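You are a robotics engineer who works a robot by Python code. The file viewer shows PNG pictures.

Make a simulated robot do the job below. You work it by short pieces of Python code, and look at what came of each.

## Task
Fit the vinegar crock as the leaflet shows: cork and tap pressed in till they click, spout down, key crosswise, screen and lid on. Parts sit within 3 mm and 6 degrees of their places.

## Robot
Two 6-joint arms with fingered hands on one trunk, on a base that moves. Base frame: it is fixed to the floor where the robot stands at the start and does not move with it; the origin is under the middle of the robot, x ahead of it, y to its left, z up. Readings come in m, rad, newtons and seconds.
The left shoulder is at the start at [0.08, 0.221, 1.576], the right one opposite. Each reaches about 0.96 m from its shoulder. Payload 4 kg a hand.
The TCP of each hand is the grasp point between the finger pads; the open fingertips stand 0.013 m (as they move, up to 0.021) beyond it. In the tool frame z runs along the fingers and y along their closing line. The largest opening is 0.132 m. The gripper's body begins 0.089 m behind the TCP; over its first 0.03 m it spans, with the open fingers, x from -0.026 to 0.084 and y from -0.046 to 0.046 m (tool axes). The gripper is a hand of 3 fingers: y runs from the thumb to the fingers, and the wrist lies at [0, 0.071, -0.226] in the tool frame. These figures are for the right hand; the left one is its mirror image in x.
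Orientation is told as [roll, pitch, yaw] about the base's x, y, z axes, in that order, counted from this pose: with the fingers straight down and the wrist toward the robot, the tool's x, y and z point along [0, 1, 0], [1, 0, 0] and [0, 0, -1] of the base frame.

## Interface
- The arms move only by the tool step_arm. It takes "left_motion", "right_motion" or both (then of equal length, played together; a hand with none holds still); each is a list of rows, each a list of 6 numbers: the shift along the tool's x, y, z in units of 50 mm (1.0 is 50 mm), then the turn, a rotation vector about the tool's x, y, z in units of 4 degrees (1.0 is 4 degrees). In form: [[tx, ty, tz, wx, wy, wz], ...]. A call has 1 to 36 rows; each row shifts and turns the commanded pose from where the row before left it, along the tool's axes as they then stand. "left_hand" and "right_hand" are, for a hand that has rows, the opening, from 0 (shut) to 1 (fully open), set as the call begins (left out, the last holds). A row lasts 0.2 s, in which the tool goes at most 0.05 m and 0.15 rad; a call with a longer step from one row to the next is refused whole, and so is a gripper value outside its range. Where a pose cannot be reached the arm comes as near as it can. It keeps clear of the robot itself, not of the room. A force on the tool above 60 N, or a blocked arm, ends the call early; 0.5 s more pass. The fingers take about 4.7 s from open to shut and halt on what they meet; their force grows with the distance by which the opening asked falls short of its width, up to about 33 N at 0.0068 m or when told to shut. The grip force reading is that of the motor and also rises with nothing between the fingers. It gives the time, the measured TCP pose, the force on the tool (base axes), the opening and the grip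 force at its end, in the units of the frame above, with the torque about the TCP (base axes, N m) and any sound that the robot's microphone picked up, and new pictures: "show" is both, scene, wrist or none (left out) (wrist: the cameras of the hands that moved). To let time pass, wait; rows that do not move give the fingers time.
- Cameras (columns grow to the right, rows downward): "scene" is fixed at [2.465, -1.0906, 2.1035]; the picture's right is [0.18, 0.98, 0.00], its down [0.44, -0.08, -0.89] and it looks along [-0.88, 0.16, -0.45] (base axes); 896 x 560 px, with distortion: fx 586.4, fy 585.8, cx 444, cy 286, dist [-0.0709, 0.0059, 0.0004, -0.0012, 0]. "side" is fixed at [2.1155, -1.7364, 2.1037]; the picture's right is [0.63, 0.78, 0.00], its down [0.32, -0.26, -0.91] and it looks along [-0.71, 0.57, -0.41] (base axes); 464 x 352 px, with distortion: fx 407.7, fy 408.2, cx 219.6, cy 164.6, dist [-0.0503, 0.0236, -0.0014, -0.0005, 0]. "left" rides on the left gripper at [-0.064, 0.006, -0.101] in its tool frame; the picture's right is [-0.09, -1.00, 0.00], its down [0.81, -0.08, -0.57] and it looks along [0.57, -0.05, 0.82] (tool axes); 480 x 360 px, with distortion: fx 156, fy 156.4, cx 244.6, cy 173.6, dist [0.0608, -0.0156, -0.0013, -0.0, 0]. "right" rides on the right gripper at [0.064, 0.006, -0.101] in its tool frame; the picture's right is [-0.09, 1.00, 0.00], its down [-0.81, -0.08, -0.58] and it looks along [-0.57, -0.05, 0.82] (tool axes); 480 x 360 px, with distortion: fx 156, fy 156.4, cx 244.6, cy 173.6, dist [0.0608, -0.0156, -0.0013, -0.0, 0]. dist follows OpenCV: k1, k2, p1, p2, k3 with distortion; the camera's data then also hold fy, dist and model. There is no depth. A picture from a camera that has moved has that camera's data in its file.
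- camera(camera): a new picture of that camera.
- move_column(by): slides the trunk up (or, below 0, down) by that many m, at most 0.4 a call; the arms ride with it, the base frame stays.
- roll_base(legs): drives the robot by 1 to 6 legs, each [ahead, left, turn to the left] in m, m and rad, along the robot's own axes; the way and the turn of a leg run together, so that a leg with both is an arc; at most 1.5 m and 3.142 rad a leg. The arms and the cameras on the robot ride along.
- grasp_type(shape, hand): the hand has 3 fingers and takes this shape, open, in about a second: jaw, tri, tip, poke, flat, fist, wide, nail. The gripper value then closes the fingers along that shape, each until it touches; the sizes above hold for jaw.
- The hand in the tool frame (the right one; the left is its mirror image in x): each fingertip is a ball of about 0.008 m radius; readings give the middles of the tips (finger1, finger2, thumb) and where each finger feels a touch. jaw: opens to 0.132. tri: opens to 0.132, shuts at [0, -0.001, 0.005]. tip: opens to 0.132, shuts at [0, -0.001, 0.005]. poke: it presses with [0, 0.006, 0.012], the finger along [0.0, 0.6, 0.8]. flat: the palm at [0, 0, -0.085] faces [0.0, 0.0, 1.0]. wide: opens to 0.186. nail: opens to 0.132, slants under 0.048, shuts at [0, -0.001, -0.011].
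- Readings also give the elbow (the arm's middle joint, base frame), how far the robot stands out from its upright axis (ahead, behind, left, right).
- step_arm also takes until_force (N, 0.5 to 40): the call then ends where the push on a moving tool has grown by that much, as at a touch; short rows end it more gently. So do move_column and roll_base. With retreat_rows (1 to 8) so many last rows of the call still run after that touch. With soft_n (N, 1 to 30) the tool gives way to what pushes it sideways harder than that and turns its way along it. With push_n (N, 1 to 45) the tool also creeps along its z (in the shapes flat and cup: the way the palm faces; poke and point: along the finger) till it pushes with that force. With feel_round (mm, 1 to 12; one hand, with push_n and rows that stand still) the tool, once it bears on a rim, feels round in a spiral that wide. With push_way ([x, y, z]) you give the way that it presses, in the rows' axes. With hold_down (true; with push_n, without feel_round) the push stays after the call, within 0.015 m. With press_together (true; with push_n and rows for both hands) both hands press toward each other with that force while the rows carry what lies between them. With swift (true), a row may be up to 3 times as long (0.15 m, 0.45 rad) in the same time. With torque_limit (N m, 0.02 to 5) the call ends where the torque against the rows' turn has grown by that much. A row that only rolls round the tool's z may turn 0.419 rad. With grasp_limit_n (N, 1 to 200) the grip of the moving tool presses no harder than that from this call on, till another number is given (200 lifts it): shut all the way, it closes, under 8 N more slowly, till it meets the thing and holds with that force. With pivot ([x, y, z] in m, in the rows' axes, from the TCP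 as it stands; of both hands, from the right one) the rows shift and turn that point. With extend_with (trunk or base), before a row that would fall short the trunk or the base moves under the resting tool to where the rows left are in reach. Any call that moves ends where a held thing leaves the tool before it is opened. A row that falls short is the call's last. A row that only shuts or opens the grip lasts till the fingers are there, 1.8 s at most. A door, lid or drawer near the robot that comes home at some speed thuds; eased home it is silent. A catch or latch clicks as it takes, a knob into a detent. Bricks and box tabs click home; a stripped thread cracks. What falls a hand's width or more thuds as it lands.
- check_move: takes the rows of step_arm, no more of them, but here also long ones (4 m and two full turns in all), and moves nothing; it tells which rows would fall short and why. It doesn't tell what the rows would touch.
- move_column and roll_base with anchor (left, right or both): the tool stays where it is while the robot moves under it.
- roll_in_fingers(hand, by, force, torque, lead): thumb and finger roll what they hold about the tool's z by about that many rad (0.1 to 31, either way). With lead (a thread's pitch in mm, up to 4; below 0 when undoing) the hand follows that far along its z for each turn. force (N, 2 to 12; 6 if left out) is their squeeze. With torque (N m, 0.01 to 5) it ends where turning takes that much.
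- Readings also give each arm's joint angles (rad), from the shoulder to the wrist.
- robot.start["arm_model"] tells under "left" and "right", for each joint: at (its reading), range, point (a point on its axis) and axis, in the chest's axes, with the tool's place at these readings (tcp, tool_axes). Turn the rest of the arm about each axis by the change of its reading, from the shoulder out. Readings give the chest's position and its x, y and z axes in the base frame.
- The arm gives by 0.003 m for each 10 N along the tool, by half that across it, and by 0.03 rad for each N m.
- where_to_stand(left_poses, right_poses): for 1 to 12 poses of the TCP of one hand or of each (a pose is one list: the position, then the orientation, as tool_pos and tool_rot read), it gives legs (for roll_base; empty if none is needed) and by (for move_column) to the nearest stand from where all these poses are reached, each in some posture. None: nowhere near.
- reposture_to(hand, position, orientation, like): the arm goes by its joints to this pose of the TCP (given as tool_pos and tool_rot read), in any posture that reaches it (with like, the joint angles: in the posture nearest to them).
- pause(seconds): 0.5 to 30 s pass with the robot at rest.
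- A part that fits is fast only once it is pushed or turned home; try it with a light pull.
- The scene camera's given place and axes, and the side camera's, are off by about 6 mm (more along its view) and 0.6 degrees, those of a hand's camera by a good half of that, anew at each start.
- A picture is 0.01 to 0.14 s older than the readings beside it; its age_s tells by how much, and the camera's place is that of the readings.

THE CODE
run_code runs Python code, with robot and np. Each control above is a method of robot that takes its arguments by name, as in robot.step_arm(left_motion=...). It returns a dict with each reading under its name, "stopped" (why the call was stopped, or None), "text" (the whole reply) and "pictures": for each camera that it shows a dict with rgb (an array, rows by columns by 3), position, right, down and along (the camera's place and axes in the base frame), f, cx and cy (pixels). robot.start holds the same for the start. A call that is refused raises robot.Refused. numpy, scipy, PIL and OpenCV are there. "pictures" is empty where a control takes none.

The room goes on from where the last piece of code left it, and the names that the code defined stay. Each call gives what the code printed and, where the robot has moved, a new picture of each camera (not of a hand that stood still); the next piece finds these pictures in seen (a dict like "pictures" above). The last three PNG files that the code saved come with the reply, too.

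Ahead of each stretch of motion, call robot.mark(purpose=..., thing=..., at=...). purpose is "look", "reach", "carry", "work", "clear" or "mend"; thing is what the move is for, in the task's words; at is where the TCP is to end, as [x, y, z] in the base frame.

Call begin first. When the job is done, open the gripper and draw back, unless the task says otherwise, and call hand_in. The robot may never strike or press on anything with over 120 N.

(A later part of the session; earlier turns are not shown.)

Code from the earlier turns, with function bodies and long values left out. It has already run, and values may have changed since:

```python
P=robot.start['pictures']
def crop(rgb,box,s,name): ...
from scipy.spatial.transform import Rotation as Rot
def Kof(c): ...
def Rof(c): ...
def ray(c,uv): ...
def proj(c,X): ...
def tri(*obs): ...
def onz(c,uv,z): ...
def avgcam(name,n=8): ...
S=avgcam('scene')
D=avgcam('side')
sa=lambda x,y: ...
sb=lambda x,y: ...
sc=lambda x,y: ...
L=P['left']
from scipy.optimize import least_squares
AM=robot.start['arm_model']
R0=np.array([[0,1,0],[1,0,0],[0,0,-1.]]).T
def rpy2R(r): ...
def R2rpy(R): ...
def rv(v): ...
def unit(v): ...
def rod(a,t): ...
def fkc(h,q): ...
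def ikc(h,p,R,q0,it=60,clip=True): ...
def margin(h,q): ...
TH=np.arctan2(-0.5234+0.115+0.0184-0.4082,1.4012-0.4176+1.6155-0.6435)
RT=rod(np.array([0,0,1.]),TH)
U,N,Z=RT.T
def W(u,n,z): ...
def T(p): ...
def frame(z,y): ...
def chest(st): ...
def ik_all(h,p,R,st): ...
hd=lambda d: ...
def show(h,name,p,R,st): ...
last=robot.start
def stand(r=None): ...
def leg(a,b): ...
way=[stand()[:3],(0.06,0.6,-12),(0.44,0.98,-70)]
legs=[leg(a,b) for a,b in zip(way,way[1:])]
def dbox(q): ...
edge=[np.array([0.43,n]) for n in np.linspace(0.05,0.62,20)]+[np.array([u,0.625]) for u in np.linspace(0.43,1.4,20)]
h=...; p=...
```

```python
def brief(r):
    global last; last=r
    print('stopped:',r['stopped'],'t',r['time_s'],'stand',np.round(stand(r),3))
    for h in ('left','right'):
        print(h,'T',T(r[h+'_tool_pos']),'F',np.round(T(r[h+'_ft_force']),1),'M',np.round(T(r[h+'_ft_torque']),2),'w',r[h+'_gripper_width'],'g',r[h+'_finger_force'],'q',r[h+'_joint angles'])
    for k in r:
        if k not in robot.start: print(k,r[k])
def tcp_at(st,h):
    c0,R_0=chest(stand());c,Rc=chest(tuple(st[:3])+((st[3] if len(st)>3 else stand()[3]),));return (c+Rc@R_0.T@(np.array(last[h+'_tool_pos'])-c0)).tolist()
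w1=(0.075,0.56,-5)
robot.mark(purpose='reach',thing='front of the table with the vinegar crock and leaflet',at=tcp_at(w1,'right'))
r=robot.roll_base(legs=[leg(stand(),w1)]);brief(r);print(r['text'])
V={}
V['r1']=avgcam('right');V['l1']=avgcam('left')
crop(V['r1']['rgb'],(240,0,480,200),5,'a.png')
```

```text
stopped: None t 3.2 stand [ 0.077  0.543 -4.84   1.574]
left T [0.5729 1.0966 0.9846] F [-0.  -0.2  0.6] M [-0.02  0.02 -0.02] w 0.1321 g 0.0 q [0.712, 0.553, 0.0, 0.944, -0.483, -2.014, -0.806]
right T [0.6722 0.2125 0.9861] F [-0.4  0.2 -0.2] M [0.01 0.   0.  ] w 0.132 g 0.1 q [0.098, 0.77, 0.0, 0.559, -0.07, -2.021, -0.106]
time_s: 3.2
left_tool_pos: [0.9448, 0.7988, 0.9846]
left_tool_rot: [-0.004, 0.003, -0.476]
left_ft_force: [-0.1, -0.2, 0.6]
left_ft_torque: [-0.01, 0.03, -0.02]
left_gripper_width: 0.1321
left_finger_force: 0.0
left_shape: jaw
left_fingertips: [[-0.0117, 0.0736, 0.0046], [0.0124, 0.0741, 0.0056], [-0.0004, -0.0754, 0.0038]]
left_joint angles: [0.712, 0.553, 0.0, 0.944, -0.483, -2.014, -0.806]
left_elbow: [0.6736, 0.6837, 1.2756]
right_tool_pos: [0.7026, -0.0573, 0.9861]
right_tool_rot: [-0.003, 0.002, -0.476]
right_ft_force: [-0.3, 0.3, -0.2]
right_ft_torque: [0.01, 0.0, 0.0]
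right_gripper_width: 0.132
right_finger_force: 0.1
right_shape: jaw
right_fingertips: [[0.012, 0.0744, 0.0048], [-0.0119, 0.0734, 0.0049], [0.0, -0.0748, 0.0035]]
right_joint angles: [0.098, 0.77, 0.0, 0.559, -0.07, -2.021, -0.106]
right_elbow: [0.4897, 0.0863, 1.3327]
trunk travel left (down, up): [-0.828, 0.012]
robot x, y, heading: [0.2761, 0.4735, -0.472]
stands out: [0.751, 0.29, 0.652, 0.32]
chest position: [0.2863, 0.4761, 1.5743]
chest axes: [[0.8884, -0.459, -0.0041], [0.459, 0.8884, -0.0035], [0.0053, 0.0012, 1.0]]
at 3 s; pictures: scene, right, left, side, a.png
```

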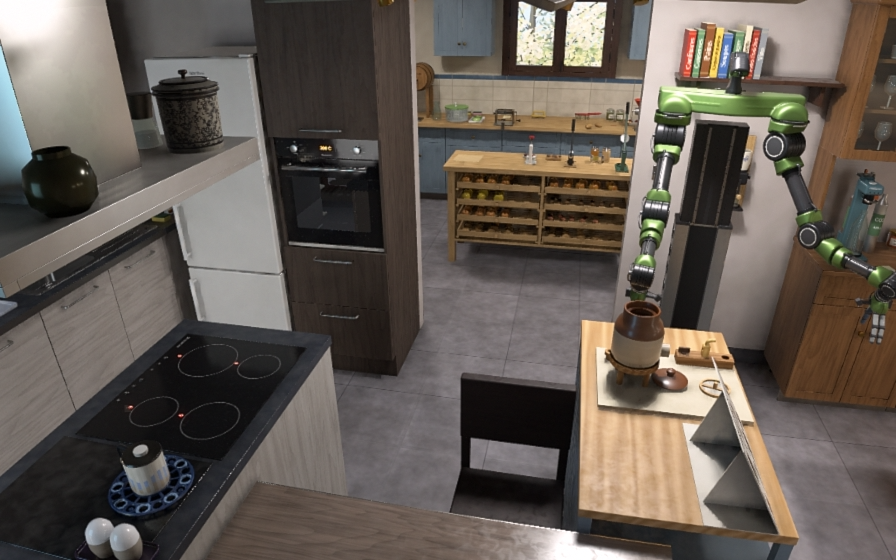

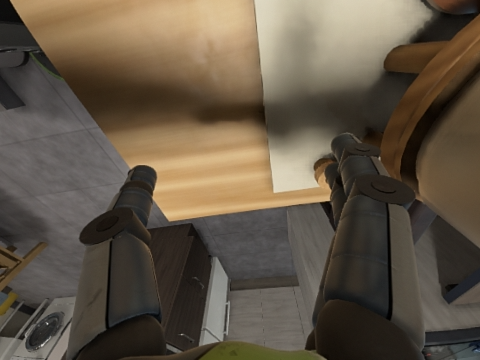

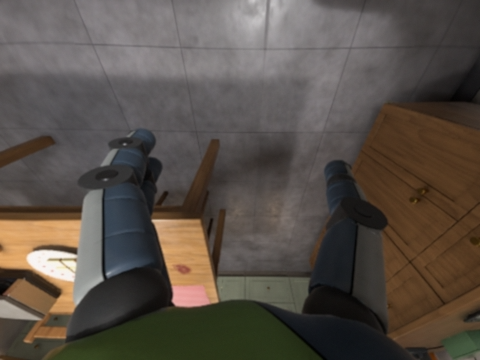

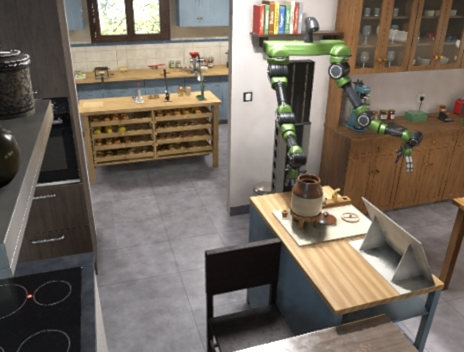

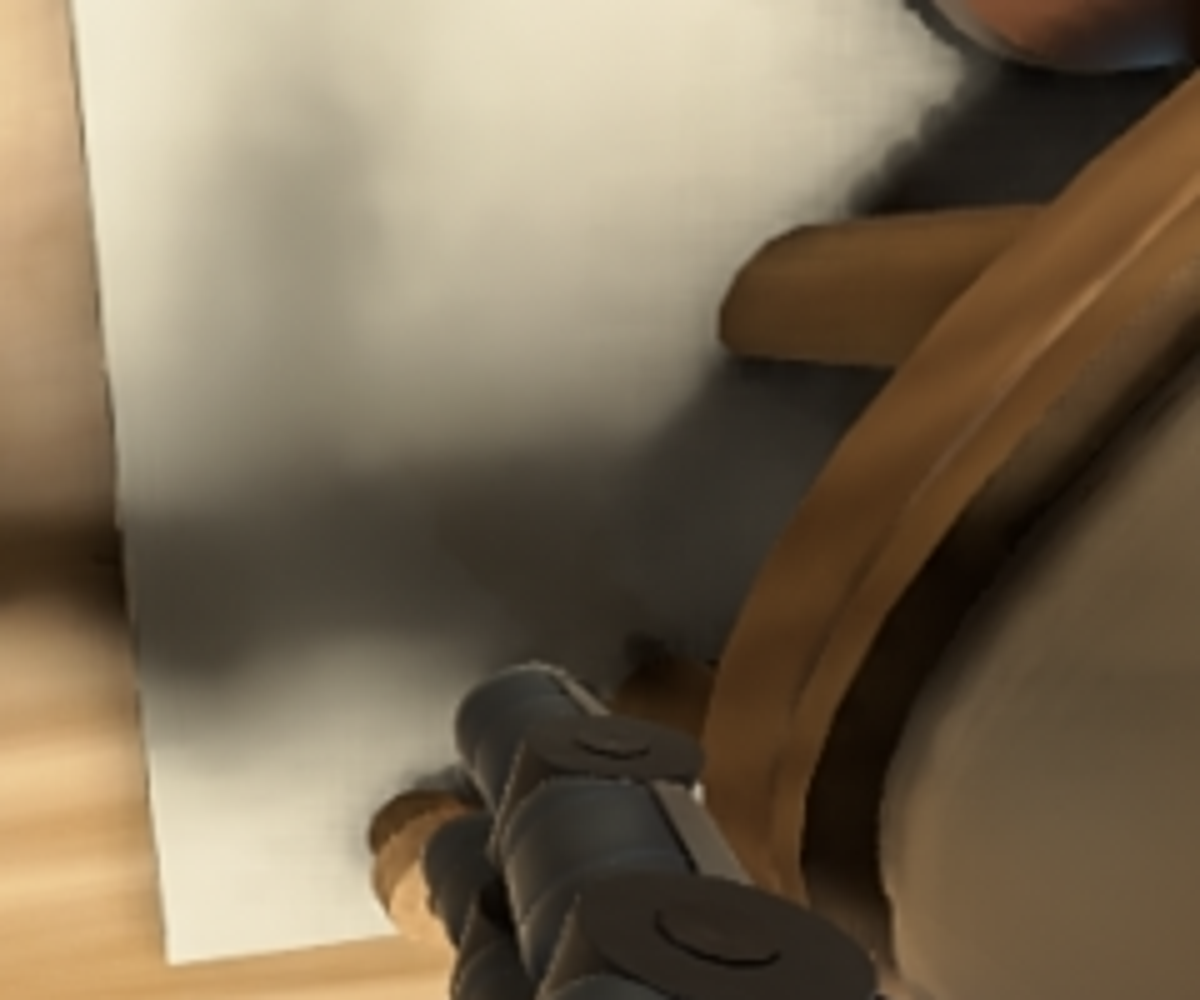

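```python
V['r0']=P['right']
def triT(*o):
    X,e=tri(*o); return T(X),e
print('mat c1',triT((V['r1'],(273.2,192.4)),(V['r0'],(298,19.5))),triT((V['r1'],(273.2,192.4)),(S,sa(98,373))),T([0.667,-0.1659,0.8551]))
print('table A',triT((V['r1'],(169,221)),(S,sa(22,211))))
print('table edge',T(onz(V['r1'],(3,0),0.835)))
print('cork',T(onz(V['r1'],(327,174),0.89)))
print('dt leg',triT((V['l1'],(217,140)),(L,(112,145))),T(onz(V['l1'],(217,140),0)),'corner',triT((V['l1'],(200,219)),(L,(10,221))))
print('chair leg',T(onz(V['l1'],(52,138),0)))
def sim(legs):
  p=np.array(stand()[:2]);h=np.radians(stand()[2])
  for l in legs:
    for i in range(100):
        M=np.array([[np.cos(h),-np.sin(h)],[np.sin(h),np.cos(h)]]);p=p+M@np.array(l[:2])/100;h+=l[2]/100
        if i%20==19: print(p,round(np.degrees(h)),'table',round(min(dbox(M.T@(e-p)) for e in edge),3),'bin',round(dbox(M.T@(T([-0.25,0.7,0])[:2]-p))-0.15,3),'L',p+M@[0.44,0.59],'R',p+M@[0.70,-0.28])
sim([leg(stand(),(0.46,1.0,-72))])
def corkR(tilt=6,hdg=220):
    z=-(Z*np.cos(np.radians(tilt))+hd(hdg)*np.sin(np.radians(tilt)));return frame(z,hd(hdg-90))
for st in [(0.72,0.93,-80,1.3),(0.8,0.93,-85,1.3),(0.8,0.93,-85,1.36),(0.6,0.94,-70,1.3)]:
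    show('right','cork pick',W(0.771,0.135,0.895),corkR(),st)
    show('right','tap ins',W(0.865,0.39,0.986),frame(-N,-U),st)
    show('right','tap pre',W(0.865,0.45,0.986),frame(-N,-U),st)
    show('right','tap pick',W(0.71,0.49,0.92),frame(-Z,-U),st)
```

```text
mat c1 (array([0.7013, 0.0819, 0.876 ]), [0.0003, 0.0003]) (array([0.7025, 0.0933, 0.8816]), [0.0049, 0.0049]) [0.6802 0.0985 0.8551]
table A (array([0.4879, 0.0469, 0.8758]), [0.0042, 0.0042])
table edge [0.4342 0.3778 0.835 ]
cork [0.7827 0.1184 0.89  ]
dt leg (array([0.7393, 1.4155, 0.1737]), [0.001, 0.001]) [0.7703 1.4897 0.    ] corner (array([0.7397, 1.4906, 0.7013]), [0.0108, 0.0108])
chair leg [1.9079 1.4905 0.    ]
[0.1046 0.6658] -18 table 0.063 bin 0.102 L [0.7024 1.0951] R [0.6871 0.1872]
[0.1603 0.779 ] -32 table 0.05 bin 0.172 L [0.8415 1.0577] R [0.6158 0.1782]
[0.2408 0.8761] -45 table 0.051 bin 0.346 L [0.9681 0.989 ] R [0.5442 0.186 ]
[0.3416 0.9519] -59 table 0.064 bin 0.521 L [1.0752 0.8928] R [0.4764 0.2102]
[0.4573 1.0022] -72 table 0.089 bin 0.647 L [1.1571 0.7743] R [0.4162 0.2494]
right cork pick (0.72, 0.93, -80, 1.3) [([-0.12, 0.95, 0.0, 0.74, -2.76, 1.09, -0.44], np.float64(0.1)), ([-0.12, 0.95, 0.0, 0.74, 0.38, -1.09, 2.7], np.float64(0.3))]
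right tap ins (0.72, 0.93, -80, 1.3) [([-0.77, -0.09, 0.0, 1.95, -0.72, -0.38, 2.25], np.float64(0.62)), ([-0.77, -0.09, 0.0, 1.95, 2.42, 0.38, -0.88], np.float64(0.44))]
right tap pre (0.72, 0.93, -80, 1.3) [([-0.93, -0.17, 0.0, 2.03, -0.98, -0.5, 2.49], np.float64(0.51)), ([-0.93, -0.17, 0.0, 2.03, 2.16, 0.49, -0.65], np.float64(0.54))]
right tap pick (0.72, 0.93, -80, 1.3) [([-0.19, 0.11, 0.0, 2.24, 0.7, -1.96, 2.34], np.float64(0.05)), ([-0.19, 0.11, 0.0, 2.24, -2.44, 1.96, -0.8], np.float64(0.05))]
right cork pick (0.8, 0.93, -85, 1.3) [([-0.1, 0.96, 0.0, 0.73, -2.7, 1.13, -0.55], np.float64(0.16)), ([-0.1, 0.96, 0.0, 0.73, 0.44, -1.13, 2.59], np.float64(0.41))]
right tap ins (0.8, 0.93, -85, 1.3) [([-0.67, -0.2, 0.0, 2.05, -0.22, -0.3, 1.78], np.float64(0.51))]
right tap pre (0.8, 0.93, -85, 1.3) [([-0.83, -0.31, 0.0, 2.15, -0.7, -0.35, 2.24], np.float64(0.42)), ([-0.83, -0.31, 0.0, 2.15, 2.44, 0.35, -0.9], np.float64(0.42))]
right tap pick (0.8, 0.93, -85, 1.3) []
right cork pick (0.8, 0.93, -85, 1.36) [([-0.1, 1.0, 0.0, 0.48, -2.64, 0.94, -0.66], np.float64(0.22)), ([-0.1, 1.0, 0.0, 0.47, 0.5, -0.94, 2.48], np.float64(0.44))]
right tap ins (0.8, 0.93, -85, 1.36) [([-0.67, -0.21, 0.0, 1.89, -0.52, -0.13, 2.08], np.float64(0.67)), ([-0.67, -0.21, 0.0, 1.89, 2.62, 0.13, -1.05], np.float64(0.24))]
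right tap pre (0.8, 0.93, -85, 1.36) [([-0.83, -0.32, 0.0, 1.98, -1.18, -0.24, 2.74], np.float64(0.26)), ([-0.83, -0.32, 0.0, 1.98, 1.96, 0.24, -0.4], np.float64(0.59))]
right tap pick (0.8, 0.93, -85, 1.36) [([-0.07, 0.02, 0.0, 2.14, 0.74, -1.92, 2.08], np.float64(0.08)), ([-0.07, 0.02, 0.0, 2.14, -2.4, 1.92, -1.06], np.float64(0.08))]
right cork pick (0.6, 0.94, -70, 1.3) [([-0.09, 1.02, 0.0, 0.6, 0.3, -0.98, 2.84], np.float64(0.17)), ([-0.09, 1.02, 0.0, 0.6, -2.85, 0.98, -0.31], np.float64(0.02))]
right tap ins (0.6, 0.94, -70, 1.3) [([-0.78, 0.1, 0.0, 1.73, -1.05, -0.51, 2.56], np.float64(0.44)), ([-0.78, 0.1, 0.0, 1.73, 2.09, 0.51, -0.58], np.float64(0.77))]
right tap pre (0.6, 0.94, -70, 1.3) [([-0.92, 0.05, 0.0, 1.8, -1.16, -0.63, 2.65], np.float64(0.35)), ([-0.92, 0.05, 0.0, 1.8, 1.98, 0.63, -0.49], np.float64(0.76))]
right tap pick (0.6, 0.94, -70, 1.3) [([-0.28, 0.17, 0.0, 2.16, 0.57, -1.83, 2.49], np.float64(0.18)), ([-0.28, 0.17, 0.0, 2.16, -2.58, 1.83, -0.65], np.float64(0.18))]
at 3 s; pictures: none, as the robot has not moved
```

```python
w2=(0.46,1.0,-72)
robot.mark(purpose='reach',thing='front of the table with the vinegar crock and leaflet',at=tcp_at(w2,'right'))
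r=robot.roll_base(legs=[leg(stand(),w2)]);brief(r)
V['r2']=avgcam('right');V['l2']=avgcam('left')
crop(V['r2']['rgb'],(0,0,480,360),2.5,'a.png');crop(V['l2']['rgb'],(0,0,480,360),2.5,'b.png')
```

```text
stopped: None t 7.2 stand [  0.456   1.004 -70.616   1.575]
left T [1.1619 0.7835 0.9861] F [-0.6 -0.2 -0.1] M [-0.01 -0.01  0.  ] w 0.1321 g 0.1 q [0.714, 0.559, 0.0, 0.934, -0.482, -2.009, -0.805]
right T [0.3979 0.3261 0.9854] F [-0.5  1.2 -0.2] M [-0.01 -0.03 -0.01] w 0.132 g 0.0 q [0.096, 0.771, 0.0, 0.555, -0.07, -2.019, -0.103]
cut short leg 1
at 7 s; pictures: scene, right, left, side, a.png, b.png
```

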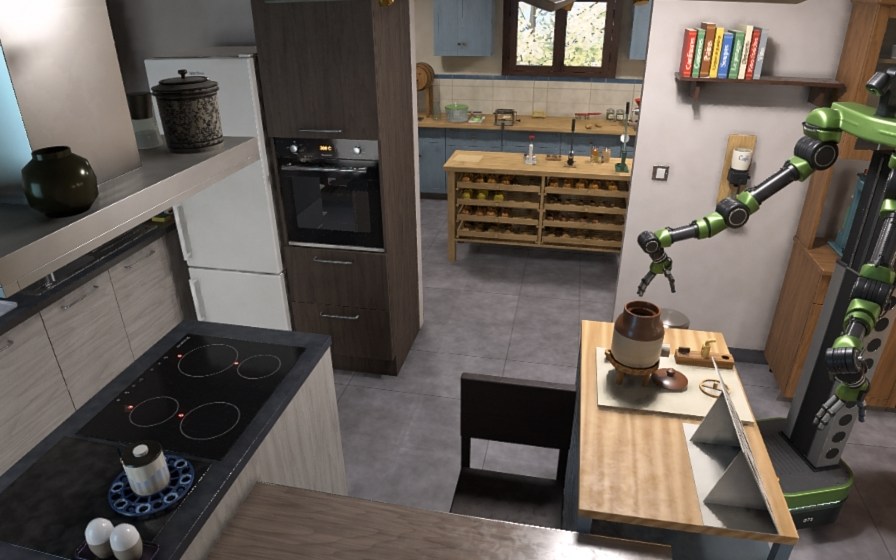

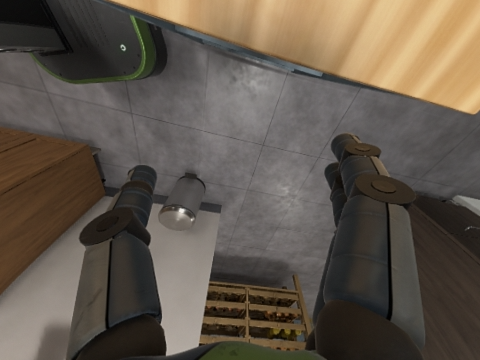

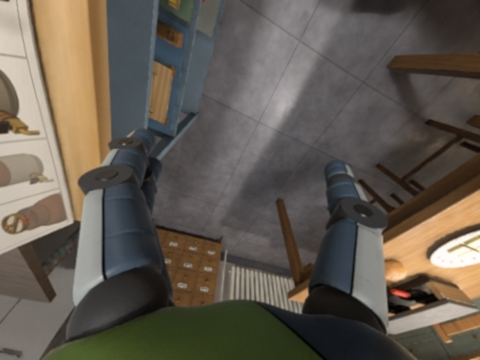

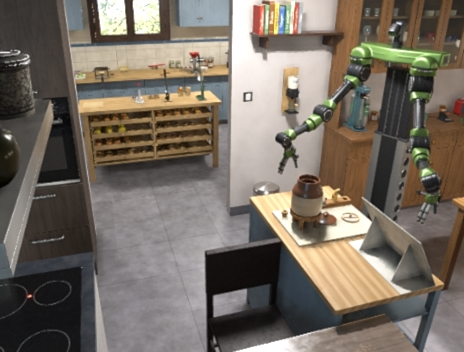

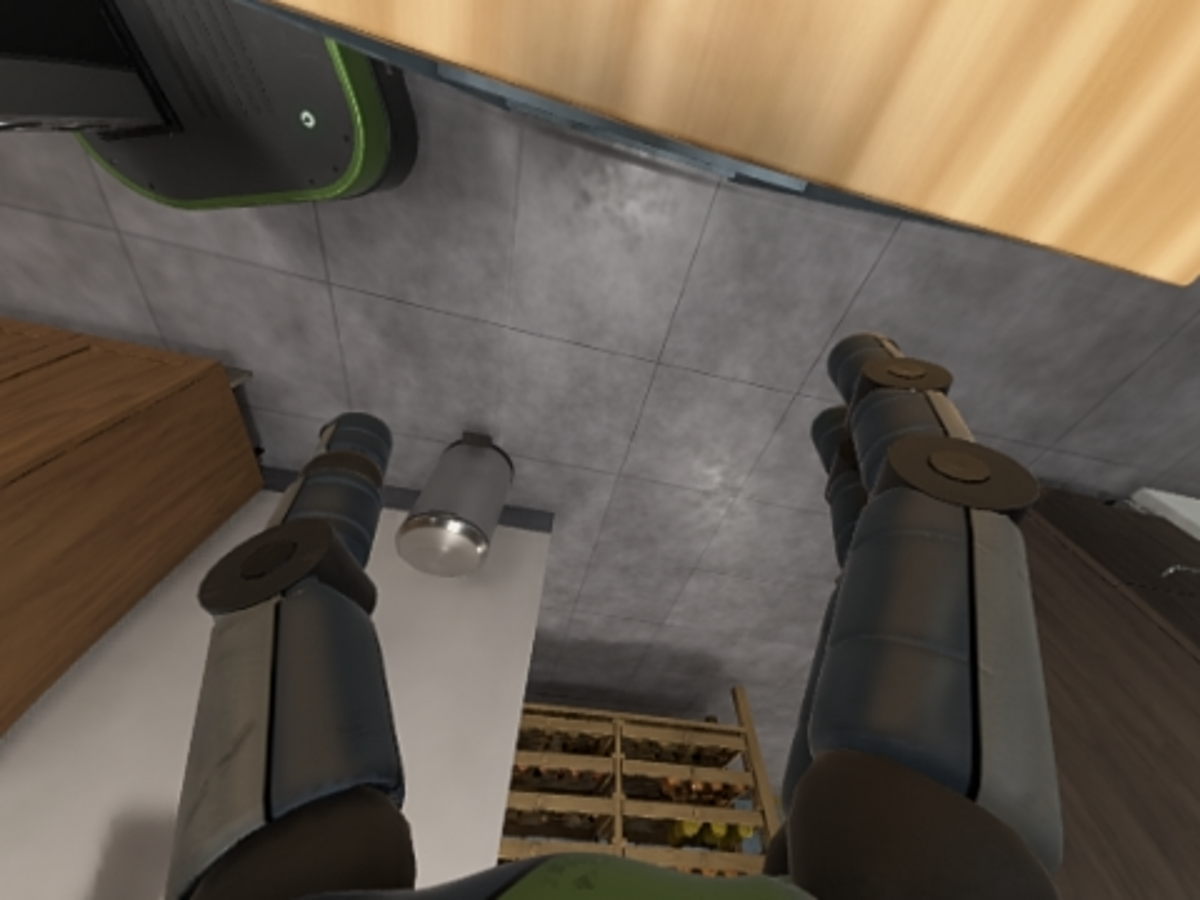

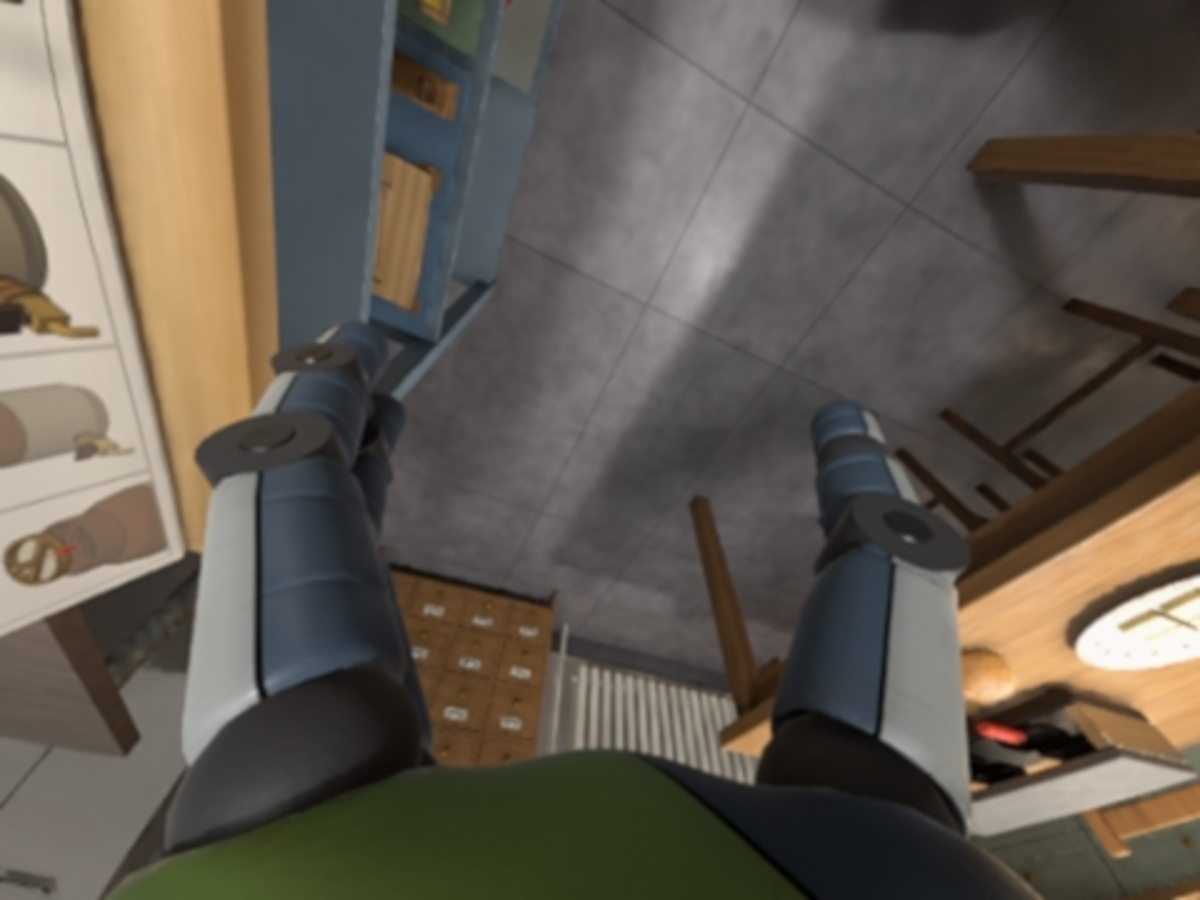

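```python
print(r['text'][-400:])
V['S']=S;V['D']=D
OBS={'matc1':[('r0',(298,19.5)),('r1',(273.2,192.4)),('S',sa(98,373)),('D',sb(133,310))],
'A':[('r1',(169,221)),('r2',(476,114.5)),('S',sa(22,211)),('D',sb(0,224))],
'crock':[('S',sa(375,142)),('D',sb(355,113))],'lid':[('S',sa(545,513)),('D',sb(455,320))],'screen':[('S',sa(813,590)),('D',sb(604,331))],
'cork':[('S',sa(172,400)),('D',sb(208,308))],'matc2':[('S',sa(108,720)),('D',sb(297,513))],'hole':[('S',sa(872,433)),('D',sb(568,232))],'spout':[('S',sa(815,333)),('D',sb(540,177))],
'lt1':[('S',sa(793,430)),('D',sb(673,222))],'B':[('S',sa(850,287)),('D',sb(470,152))],'lt2':[('S',sc(730,665)),('D',sb(1025,498))],
'lb2':[('S',sc(875,995)),('D',sb(1108,750)),('l2',(73.5,222))],'C':[('S',sc(955,1012)),('D',sb(1163,742))],'boss':[('S',sa(538,392)),('D',sb(450,252))]}
def adj(c,x):
    c=dict(c);R=Rof(c);u_,_,vt=np.linalg.svd(R);R=u_@vt;c['position']=np.array(c['position'])+R@x[:3];R=R@rv(x[3:]);c['right'],c['down'],c['along']=R.T;return c
idx={'S':0,'D':1,'r':2,'l':3}
def ba(OBS):
    names=list(OBS);X0=np.array([tri(*[(V[k],uv) for k,uv in OBS[n]])[0] for n in names])
    sig=np.r_[[.006,.006,.01],[.008]*3,[.006,.006,.01],[.008]*3,[.003]*3,[.005]*3,[.003]*3,[.005]*3]
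    def f(x):
        cs={k:adj(V[k],x[6*idx[k[0]]:6*idx[k[0]]+6]) for k in V};X=x[24:].reshape(-1,3);e=[x[:24]/sig]
        for n,Xi in zip(names,X):
            for k,uv in OBS[n]: e.append((proj(cs[k],Xi)[0]-uv)/0.7)
        d=dict(zip(names,X));e.append(np.array([d['A'][2]-d['B'][2],d['A'][2]-d['C'][2],d['matc1'][2]-d['matc2'][2],d['lt1'][2]-d['lt2'][2]])/0.001)
        return np.concatenate(e)
    s=least_squares(f,np.r_[np.zeros(24),X0.ravel()],loss='soft_l1');print('cost',s.cost);print(s.x[:24].reshape(4,6))
    return s.x[:24].reshape(4,6),dict(zip(names,s.x[24:].reshape(-1,3)))
CAL,PT=ba(OBS)
for n in PT: print(n,T(PT[n]))
```

```text
48, 0.0035]]
right_joint angles: [0.096, 0.771, 0.0, 0.555, -0.07, -2.019, -0.103]
right_elbow: [0.5355, 0.4022, 1.3338]
trunk travel left (down, up): [-0.828, 0.012]
robot x, y, heading: [0.8013, 0.7578, -1.62]
stands out: [0.75, 0.29, 0.649, 0.323]
chest position: [0.8007, 0.7533, 1.5753]
chest axes: [[-0.0496, -0.9988, -0.003], [0.9988, -0.0496, 0.0003], [-0.0005, -0.003, 1.0]]
cut short: leg 1
cost 4.01096054301896
[[-0.0003 -0.0016  0.0042  0.0011 -0.0053  0.0046]
 [-0.0002  0.0006 -0.0051  0.0056 -0.0017 -0.0029]
 [ 0.0007 -0.0005  0.      0.0006  0.001   0.    ]
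 [-0.0002 -0.0001 -0.0002  0.     -0.0003  0.0001]]
matc1 [0.7022 0.0826 0.8764]
A [0.4751 0.0318 0.8658]
crock [0.8919 0.1995 1.1636]
lid [0.8885 0.3303 0.9291]
screen [0.9097 0.4812 0.9082]
cork [0.7937 0.1206 0.9216]
matc2 [1.0629 0.0833 0.8764]
hole [0.7446 0.5444 0.9171]
spout [0.7573 0.4937 0.9914]
lt1 [1.099  0.3926 1.1317]
B [0.4717 0.5945 0.8659]
lt2 [1.5182 0.3906 1.1317]
lb2 [1.5076 0.5466 0.8635]
C [1.5153 0.5938 0.8657]
boss [0.8929 0.312  1.0117]
at 7 s; pictures: none, as the robot has not moved
```

```python
from scipy.interpolate import PchipInterpolator
from scipy.spatial.transform import Slerp
from scipy.ndimage import gaussian_filter1d
def pose(h,r=None):
    r=r or last; return np.array(r[h+'_tool_pos']),rpy2R(r[h+'_tool_rot'])
def path(wps,vs=0.04,ws=0.12,n=None,smooth=0.06,ease=True):
    ps=np.array([w[0] for w in wps]);Rs=Rot.from_matrix([w[1] for w in wps])
    d=[max(np.linalg.norm(ps[i+1]-ps[i])/vs,(Rs[i+1]*Rs[i].inv()).magnitude()/ws,1e-4) for i in range(len(wps)-1)]
    s=np.r_[0,np.cumsum(d)];M=400;t=np.linspace(0,s[-1],M)
    pp=np.array([np.interp(t,s,ps[:,k]) for k in range(3)]).T;qq=Slerp(s,Rs)(np.clip(t,0,s[-1])).as_quat()
    for i in range(1,M):
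        if qq[i]@qq[i-1]<0: qq[i]*=-1
    A=np.c_[pp,qq]
    if len(wps)>2 and smooth>0:
        E=np.vstack([2*A[0]-A[:0:-1],A,2*A[-1]-A[-2::-1]]);A=gaussian_filter1d(E,smooth*M,axis=0)[M-1:2*M-1]
    if n is None: n=max(1,int(np.ceil(s[-1]+(1.2 if ease and s[-1]>1.5 else 0))))
    v=np.ones(n)
    if ease and n>=3: v[0]=v[-1]=0.45
    tt=np.r_[0,np.cumsum(v)]/v.sum()*s[-1]
    B=np.array([np.interp(tt,t,A[:,k]) for k in range(7)]).T
    return [(b[:3],Rot.from_quat(b[3:]).as_matrix()) for b in B]
def rows(pl):
    return [np.r_[a[1].T@(b[0]-a[0])/0.05,np.degrees(Rot.from_matrix(a[1].T@b[1]).as_rotvec())/4].tolist() for a,b in zip(pl,pl[1:])]
def track(h,pl,st=None,q=None,pr=True):
    c,Rc=chest(st or stand());q=np.array(last[h+'_joint angles'] if q is None else q,float);out=[]
    for i,(p,R) in enumerate(pl):
        q,e=ikc(h,Rc.T@(p-c),Rc.T@R,q);pts=fkc(h,q)[2];out.append((q,e))
        if pr: print(i,np.round(T(p),3),np.round(q,2),'e%.4f m%.2f'%(e,margin(h,q).min()),'elb',np.round(T(c+Rc@pts[3]),2),'wr',np.round(T(c+Rc@pts[5]),2))
    return out
HC={}
for h,k in (('left','l2'),('right','r2')):
    p,R=pose(h);u_,_,vt=np.linalg.svd(R.T@Rof(V[k]));HC[h]=(R.T@(V[k]['position']-p),u_@vt);print(HC[h])
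def cam_at(h,p,R):
    c=dict(V[h[0]+'2']);c['position']=p+R@HC[h][0];c['right'],c['down'],c['along']=(R@HC[h][1]).T;return c
def tool_for_cam(h,pc,along,down):
    R=frame(along,down)@HC[h][1].T;return pc-R@HC[h][0],R
ST=(0.80,0.90,-82,1.575)
pL,RL=tool_for_cam('left',W(1.27,0.69,1.11),W(0.3,-0.866,-0.5),U)
print(T(pL),RT.T@RL);show('left','read',pL,RL,ST)
print(proj(cam_at('left',pL,RL),[W(1.09,.547,.866),W(1.51,.547,.866),W(1.51,.392,1.132),W(1.09,.392,1.132)]))
c0,Rc0=chest(stand());c1,Rc1=chest(ST)
pL0,RL0=c0+Rc0@Rc1.T@(pL-c1),Rc0@Rc1.T@RL
pl=path([pose('left'),(pL0,RL0)]);track('left',pl);print(robot.check_move(left_motion=rows(pl))['text'])
```

```text
(array([-0.065 ,  0.0067, -0.1006]), array([[-0.0919,  0.8151,  0.572 ],
       [-0.9958, -0.0745, -0.0537],
       [-0.0012, -0.5745,  0.8185]]))
(array([ 0.0644,  0.0064, -0.1024]), array([[-0.0927, -0.8154, -0.5714],
       [ 0.9957, -0.0751, -0.0544],
       [ 0.0014, -0.574 ,  0.8189]]))
[1.3004 0.5898 1.0514] [[ 0.9451 -0.0868 -0.3151]
 [-0.3175 -0.4719 -0.8225]
 [-0.0773  0.8774 -0.4735]]
left read (0.8, 0.9, -82, 1.575) [([1.11, -0.07, 0.0, 1.81, 0.39, -1.8, -1.48], np.float64(0.2)), ([1.11, -0.07, 0.0, 1.81, -2.76, 1.8, 1.66], np.float64(0.11))]
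[[370.4652 -46.2492]
 [317.9899 257.3036]
 [156.3856 257.0957]
 [ 94.7722 -44.4819]]
0 [1.162 0.783 0.986] [ 0.71  0.59  0.    0.88 -0.48 -1.99 -0.78] e0.0000 m0.02 elb [0.89 0.89 1.29] wr [1.19 0.72 1.21]
1 [1.155 0.784 0.989] [ 0.72  0.53  0.    0.99 -0.45 -2.   -0.83] e0.0000 m0.00 elb [0.88 0.9  1.27] wr [1.18 0.73 1.22]
2 [1.139 0.786 0.996] [ 0.74  0.43  0.    1.19 -0.4  -2.01 -0.91] e0.0021 m0.00 elb [0.86 0.92 1.25] wr [1.16 0.75 1.23]
3 [1.124 0.787 1.002] [ 0.77  0.34  0.    1.34 -0.32 -2.01 -0.98] e0.0000 m0.00 elb [0.83 0.93 1.24] wr [1.14 0.78 1.24]
4 [1.108 0.789 1.009] [ 0.81  0.27  0.    1.47 -0.24 -1.99 -1.04] e0.0000 m0.02 elb [0.81 0.95 1.22] wr [1.12 0.81 1.24]
5 [1.092 0.79  1.016] [ 0.85  0.2   0.    1.57 -0.16 -1.96 -1.1 ] e0.0000 m0.04 elb [0.79 0.96 1.22] wr [1.11 0.83 1.25]
6 [1.077 0.792 1.022] [ 0.89  0.14  0.    1.65 -0.06 -1.93 -1.16] e0.0000 m0.07 elb [0.77 0.98 1.21] wr [1.09 0.86 1.25]
7 [1.061 0.794 1.029] [ 0.94  0.08  0.    1.71  0.04 -1.9  -1.22] e0.0000 m0.11 elb [0.75 0.99 1.21] wr [1.08 0.89 1.25]
8 [1.046 0.795 1.035] [ 0.98  0.03  0.    1.76  0.14 -1.87 -1.29] e0.0000 m0.14 elb [0.74 0.99 1.2 ] wr [1.07 0.91 1.24]
9 [1.03  0.797 1.042] [ 1.03 -0.01  0.    1.79  0.24 -1.84 -1.36] e0.0000 m0.17 elb [0.72 1.   1.2 ] wr [1.06 0.93 1.23]
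10 [1.014 0.798 1.049] [ 1.08 -0.05  0.    1.81  0.34 -1.81 -1.44] e0.0000 m0.19 elb [0.71 1.   1.2 ] wr [1.05 0.95 1.23]
11 [1.007 0.799 1.052] [ 1.11 -0.07  0.    1.81  0.39 -1.8  -1.48] e0.0000 m0.20 elb [0.7 1.  1.2] wr [1.04 0.96 1.22]
left hand would fall short: row 2 (row 2: joint 5 at its end (1 is at the shoulder); short by 0.019 m and 0.122 rad; another posture of the arm reaches the last pose; with extend_with the robot looks for a place from which the rows are in reach)
left fingertips at the last pose, as now bent (base frame): [[1.209, 0.33, 1.115], [1.23, 0.318, 1.113], [1.246, 0.391, 0.984]]
at 7 s; pictures: scene, side
```

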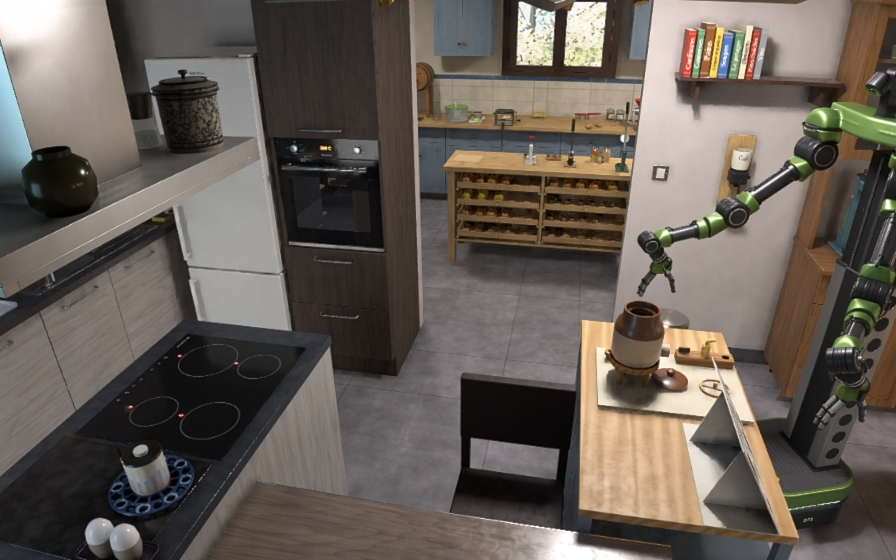

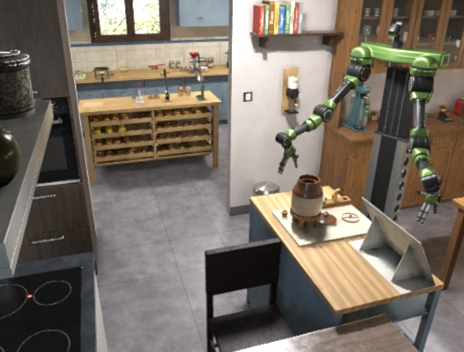

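```python
def fkw(h,q,st=None):
    c,Rc=chest(st or stand());p,R,_,_=fkc(h,q);return c+Rc@p,Rc@R
def ikw(h,p,R,q,st=None):
    c,Rc=chest(st or stand());return ikc(h,Rc.T@(p-c),Rc.T@R,q,100)
def jwps(h,a,qa,b,qb,k=10,st=None):
    qa,e1=ikw(h,*a,qa,st);qb,e2=ikw(h,*b,qb,st);assert e2<1e-3,e2
    return [a]+[fkw(h,qa+(qb-qa)*i/k,st) for i in range(1,k)]+[b]
pL,RL=tool_for_cam('left',W(1.26,0.70,1.115),W(0.17,-0.866,-0.5),U)
print(proj(cam_at('left',pL,RL),[W(1.09,.547,.866),W(1.51,.547,.866),W(1.51,.392,1.132),W(1.09,.392,1.132)]))
pL0,RL0=c0+Rc0@Rc1.T@(pL-c1),Rc0@Rc1.T@RL
pl=path(jwps('left',pose('left'),last['left_joint angles'],(pL0,RL0),[1.11,-0.07,0,1.81,0.39,-1.8,-1.48]));track('left',pl)
ck=robot.check_move(left_motion=rows(pl))['text'];print(ck)
if 'fall short' not in ck:
    robot.mark(purpose='look',thing='leaflet',at=pL0.tolist())
    brief(robot.step_arm(left_motion=rows(pl)))
    V['l3']=avgcam('left');crop(np.rot90(V['l3']['rgb'],-1),(0,0,360,480),2.5,'a.png')
    sim([leg(stand(),ST)])
```

```text
[[346.3612  18.8709]
 [320.5359 284.7459]
 [152.5682 284.55  ]
 [121.4958  19.0585]]
0 [1.162 0.783 0.986] [ 0.71  0.59  0.    0.88 -0.48 -1.99 -0.78] e0.0000 m0.02 elb [0.89 0.89 1.29] wr [1.19 0.72 1.21]
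1 [1.155 0.785 0.982] [ 0.72  0.56  0.    0.92 -0.44 -1.99 -0.82] e0.0000 m0.02 elb [0.89 0.89 1.28] wr [1.18 0.73 1.21]
2 [1.141 0.787 0.975] [ 0.76  0.5   0.    1.01 -0.36 -1.98 -0.89] e0.0000 m0.03 elb [0.88 0.91 1.27] wr [1.18 0.75 1.21]
3 [1.126 0.789 0.97 ] [ 0.79  0.44  0.    1.09 -0.28 -1.97 -0.96] e0.0000 m0.04 elb [0.86 0.92 1.25] wr [1.17 0.78 1.2 ]
4 [1.11  0.791 0.969] [ 0.83  0.38  0.    1.18 -0.2  -1.96 -1.03] e0.0000 m0.05 elb [0.85 0.94 1.24] wr [1.16 0.8  1.2 ]
5 [1.095 0.792 0.972] [ 0.87  0.32  0.    1.26 -0.12 -1.95 -1.1 ] e0.0000 m0.06 elb [0.83 0.95 1.23] wr [1.15 0.83 1.2 ]
6 [1.078 0.793 0.977] [ 0.91  0.26  0.    1.35 -0.04 -1.94 -1.17] e0.0000 m0.06 elb [0.81 0.96 1.22] wr [1.14 0.85 1.2 ]
7 [1.062 0.794 0.986] [ 0.94  0.2   0.    1.43  0.04 -1.93 -1.24] e0.0000 m0.07 elb [0.79 0.97 1.22] wr [1.12 0.88 1.2 ]
8 [1.044 0.796 0.998] [ 0.98  0.14  0.    1.52  0.12 -1.92 -1.31] e0.0000 m0.08 elb [0.77 0.98 1.21] wr [1.11 0.9  1.2 ]
9 [1.027 0.797 1.012] [ 1.02  0.08  0.    1.6   0.21 -1.91 -1.38] e0.0000 m0.09 elb [0.75 0.99 1.21] wr [1.09 0.92 1.21]
10 [1.009 0.799 1.028] [ 1.05  0.02  0.    1.68  0.29 -1.91 -1.45] e0.0000 m0.10 elb [0.73 1.   1.2 ] wr [1.07 0.94 1.21]
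11 [0.99  0.801 1.047] [ 1.09 -0.04  0.    1.77  0.37 -1.9  -1.52] e0.0000 m0.11 elb [0.71 1.   1.2 ] wr [1.05 0.95 1.22]
12 [0.982 0.802 1.055] [ 1.11 -0.06  0.    1.8   0.4  -1.89 -1.55] e0.0000 m0.11 elb [0.7 1.  1.2] wr [1.04 0.96 1.22]
every row is in reach
left fingertips at the last pose, as now bent (base frame): [[1.187, 0.344, 1.12], [1.207, 0.33, 1.117], [1.222, 0.403, 0.987]]
stopped: None t 10.7 stand [  0.456   1.004 -70.616   1.575]
left T [0.9824 0.8046 1.0559] F [-0.4  1.3  0.1] M [0.02 0.01 0.03] w 0.1321 g 0.0 q [1.129, -0.075, 0.0, 1.82, 0.401, -1.904, -1.571]
right T [0.3974 0.3272 0.9864] F [-0.2  0.6 -0.6] M [-0.02 -0.04  0.02] w 0.132 g 0.0 q [0.096, 0.775, 0.0, 0.546, -0.07, -2.016, -0.103]
left joints allow a turn about the tool's z of [1.396, -0.175]
[0.5261 0.9891] -73 table 0.059 bin 0.705 L [1.2199 0.7435] R [0.4658 0.2376]
[0.5958 0.971 ] -75 table 0.032 bin 0.763 L [1.2793 0.6981] R [0.5058 0.2225]
[0.6648 0.9502] -77 table 0.017 bin 0.82 L [1.337  0.6503] R [0.5452 0.2058]
[0.733  0.9266] -80 table 0.002 bin 0.876 L [1.3927 0.6002] R [0.5838 0.1876]
[0.8001 0.9003] -82 table 0.0 bin 0.932 L [1.4463 0.548 ] R [0.6217 0.1678]
at 11 s; pictures: scene, left, side, a.png
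```

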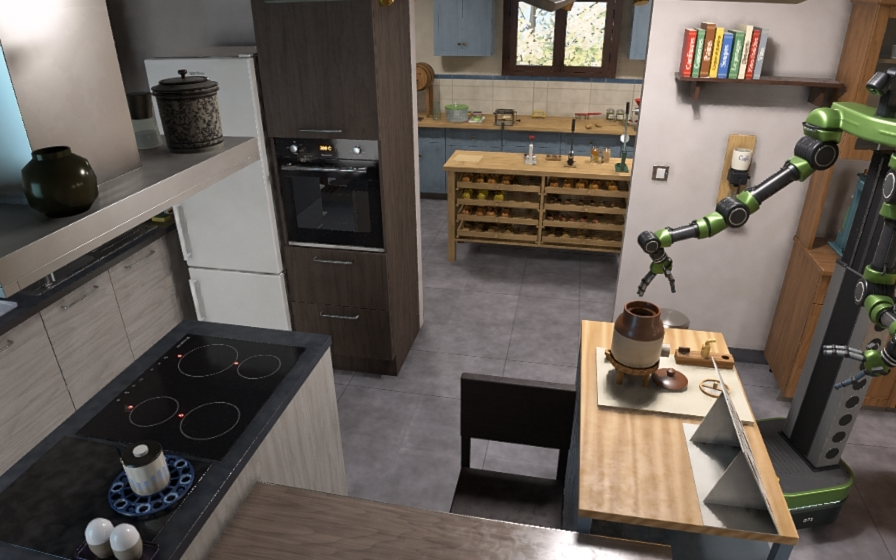

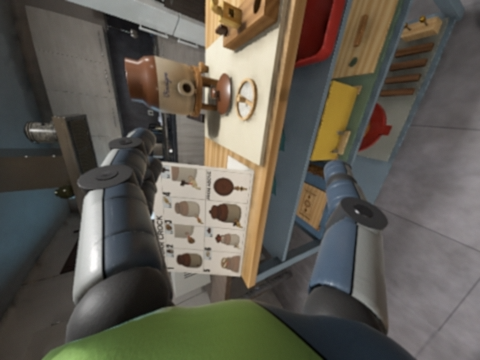

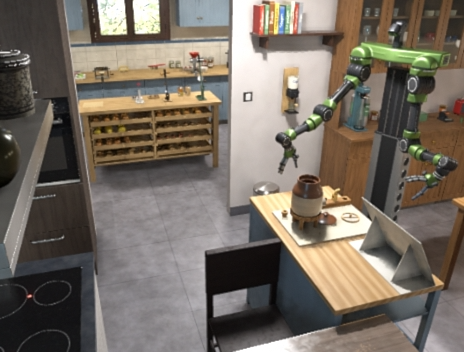

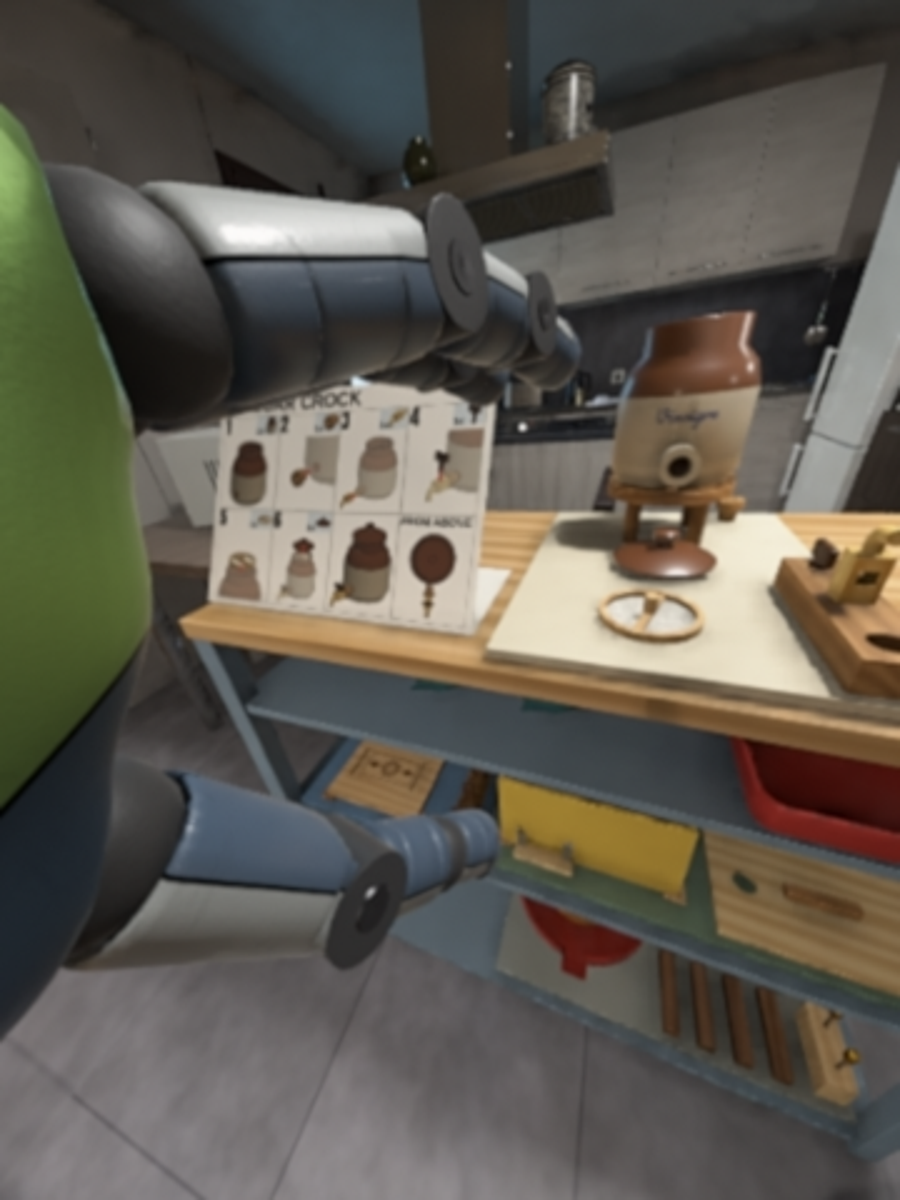

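```python
ST=(0.80,0.905,-83,1.575)
robot.mark(purpose='reach',thing='front of the table with the vinegar crock and leaflet',at=tcp_at(ST,'right'))
r=robot.roll_base(legs=[leg(stand(),ST)]);brief(r)
V['r4']=avgcam('right');V['l4']=avgcam('left',16)
crop(np.rot90(V['l4']['rgb'],-1),(50,100,360,370),4.5,'a.png');crop(V['r4']['rgb'],(0,0,480,360),2.5,'b.png')
```

```text
stopped: None t 13.1 stand [  0.79    0.905 -82.82    1.576]
left T [1.2596 0.5991 1.0572] F [-0.5  0.1  0.2] M [0.01 0.02 0.01] w 0.1321 g 0.2 q [1.129, -0.077, 0.0, 1.822, 0.401, -1.904, -1.571]
right T [0.5863 0.2576 0.9868] F [-0.2 -0.1 -0.4] M [ 0.   -0.03  0.01] w 0.132 g 0.1 q [0.098, 0.773, 0.0, 0.55, -0.07, -2.018, -0.103]
at 13 s; pictures: scene, right, left, side, a.png, b.png
```

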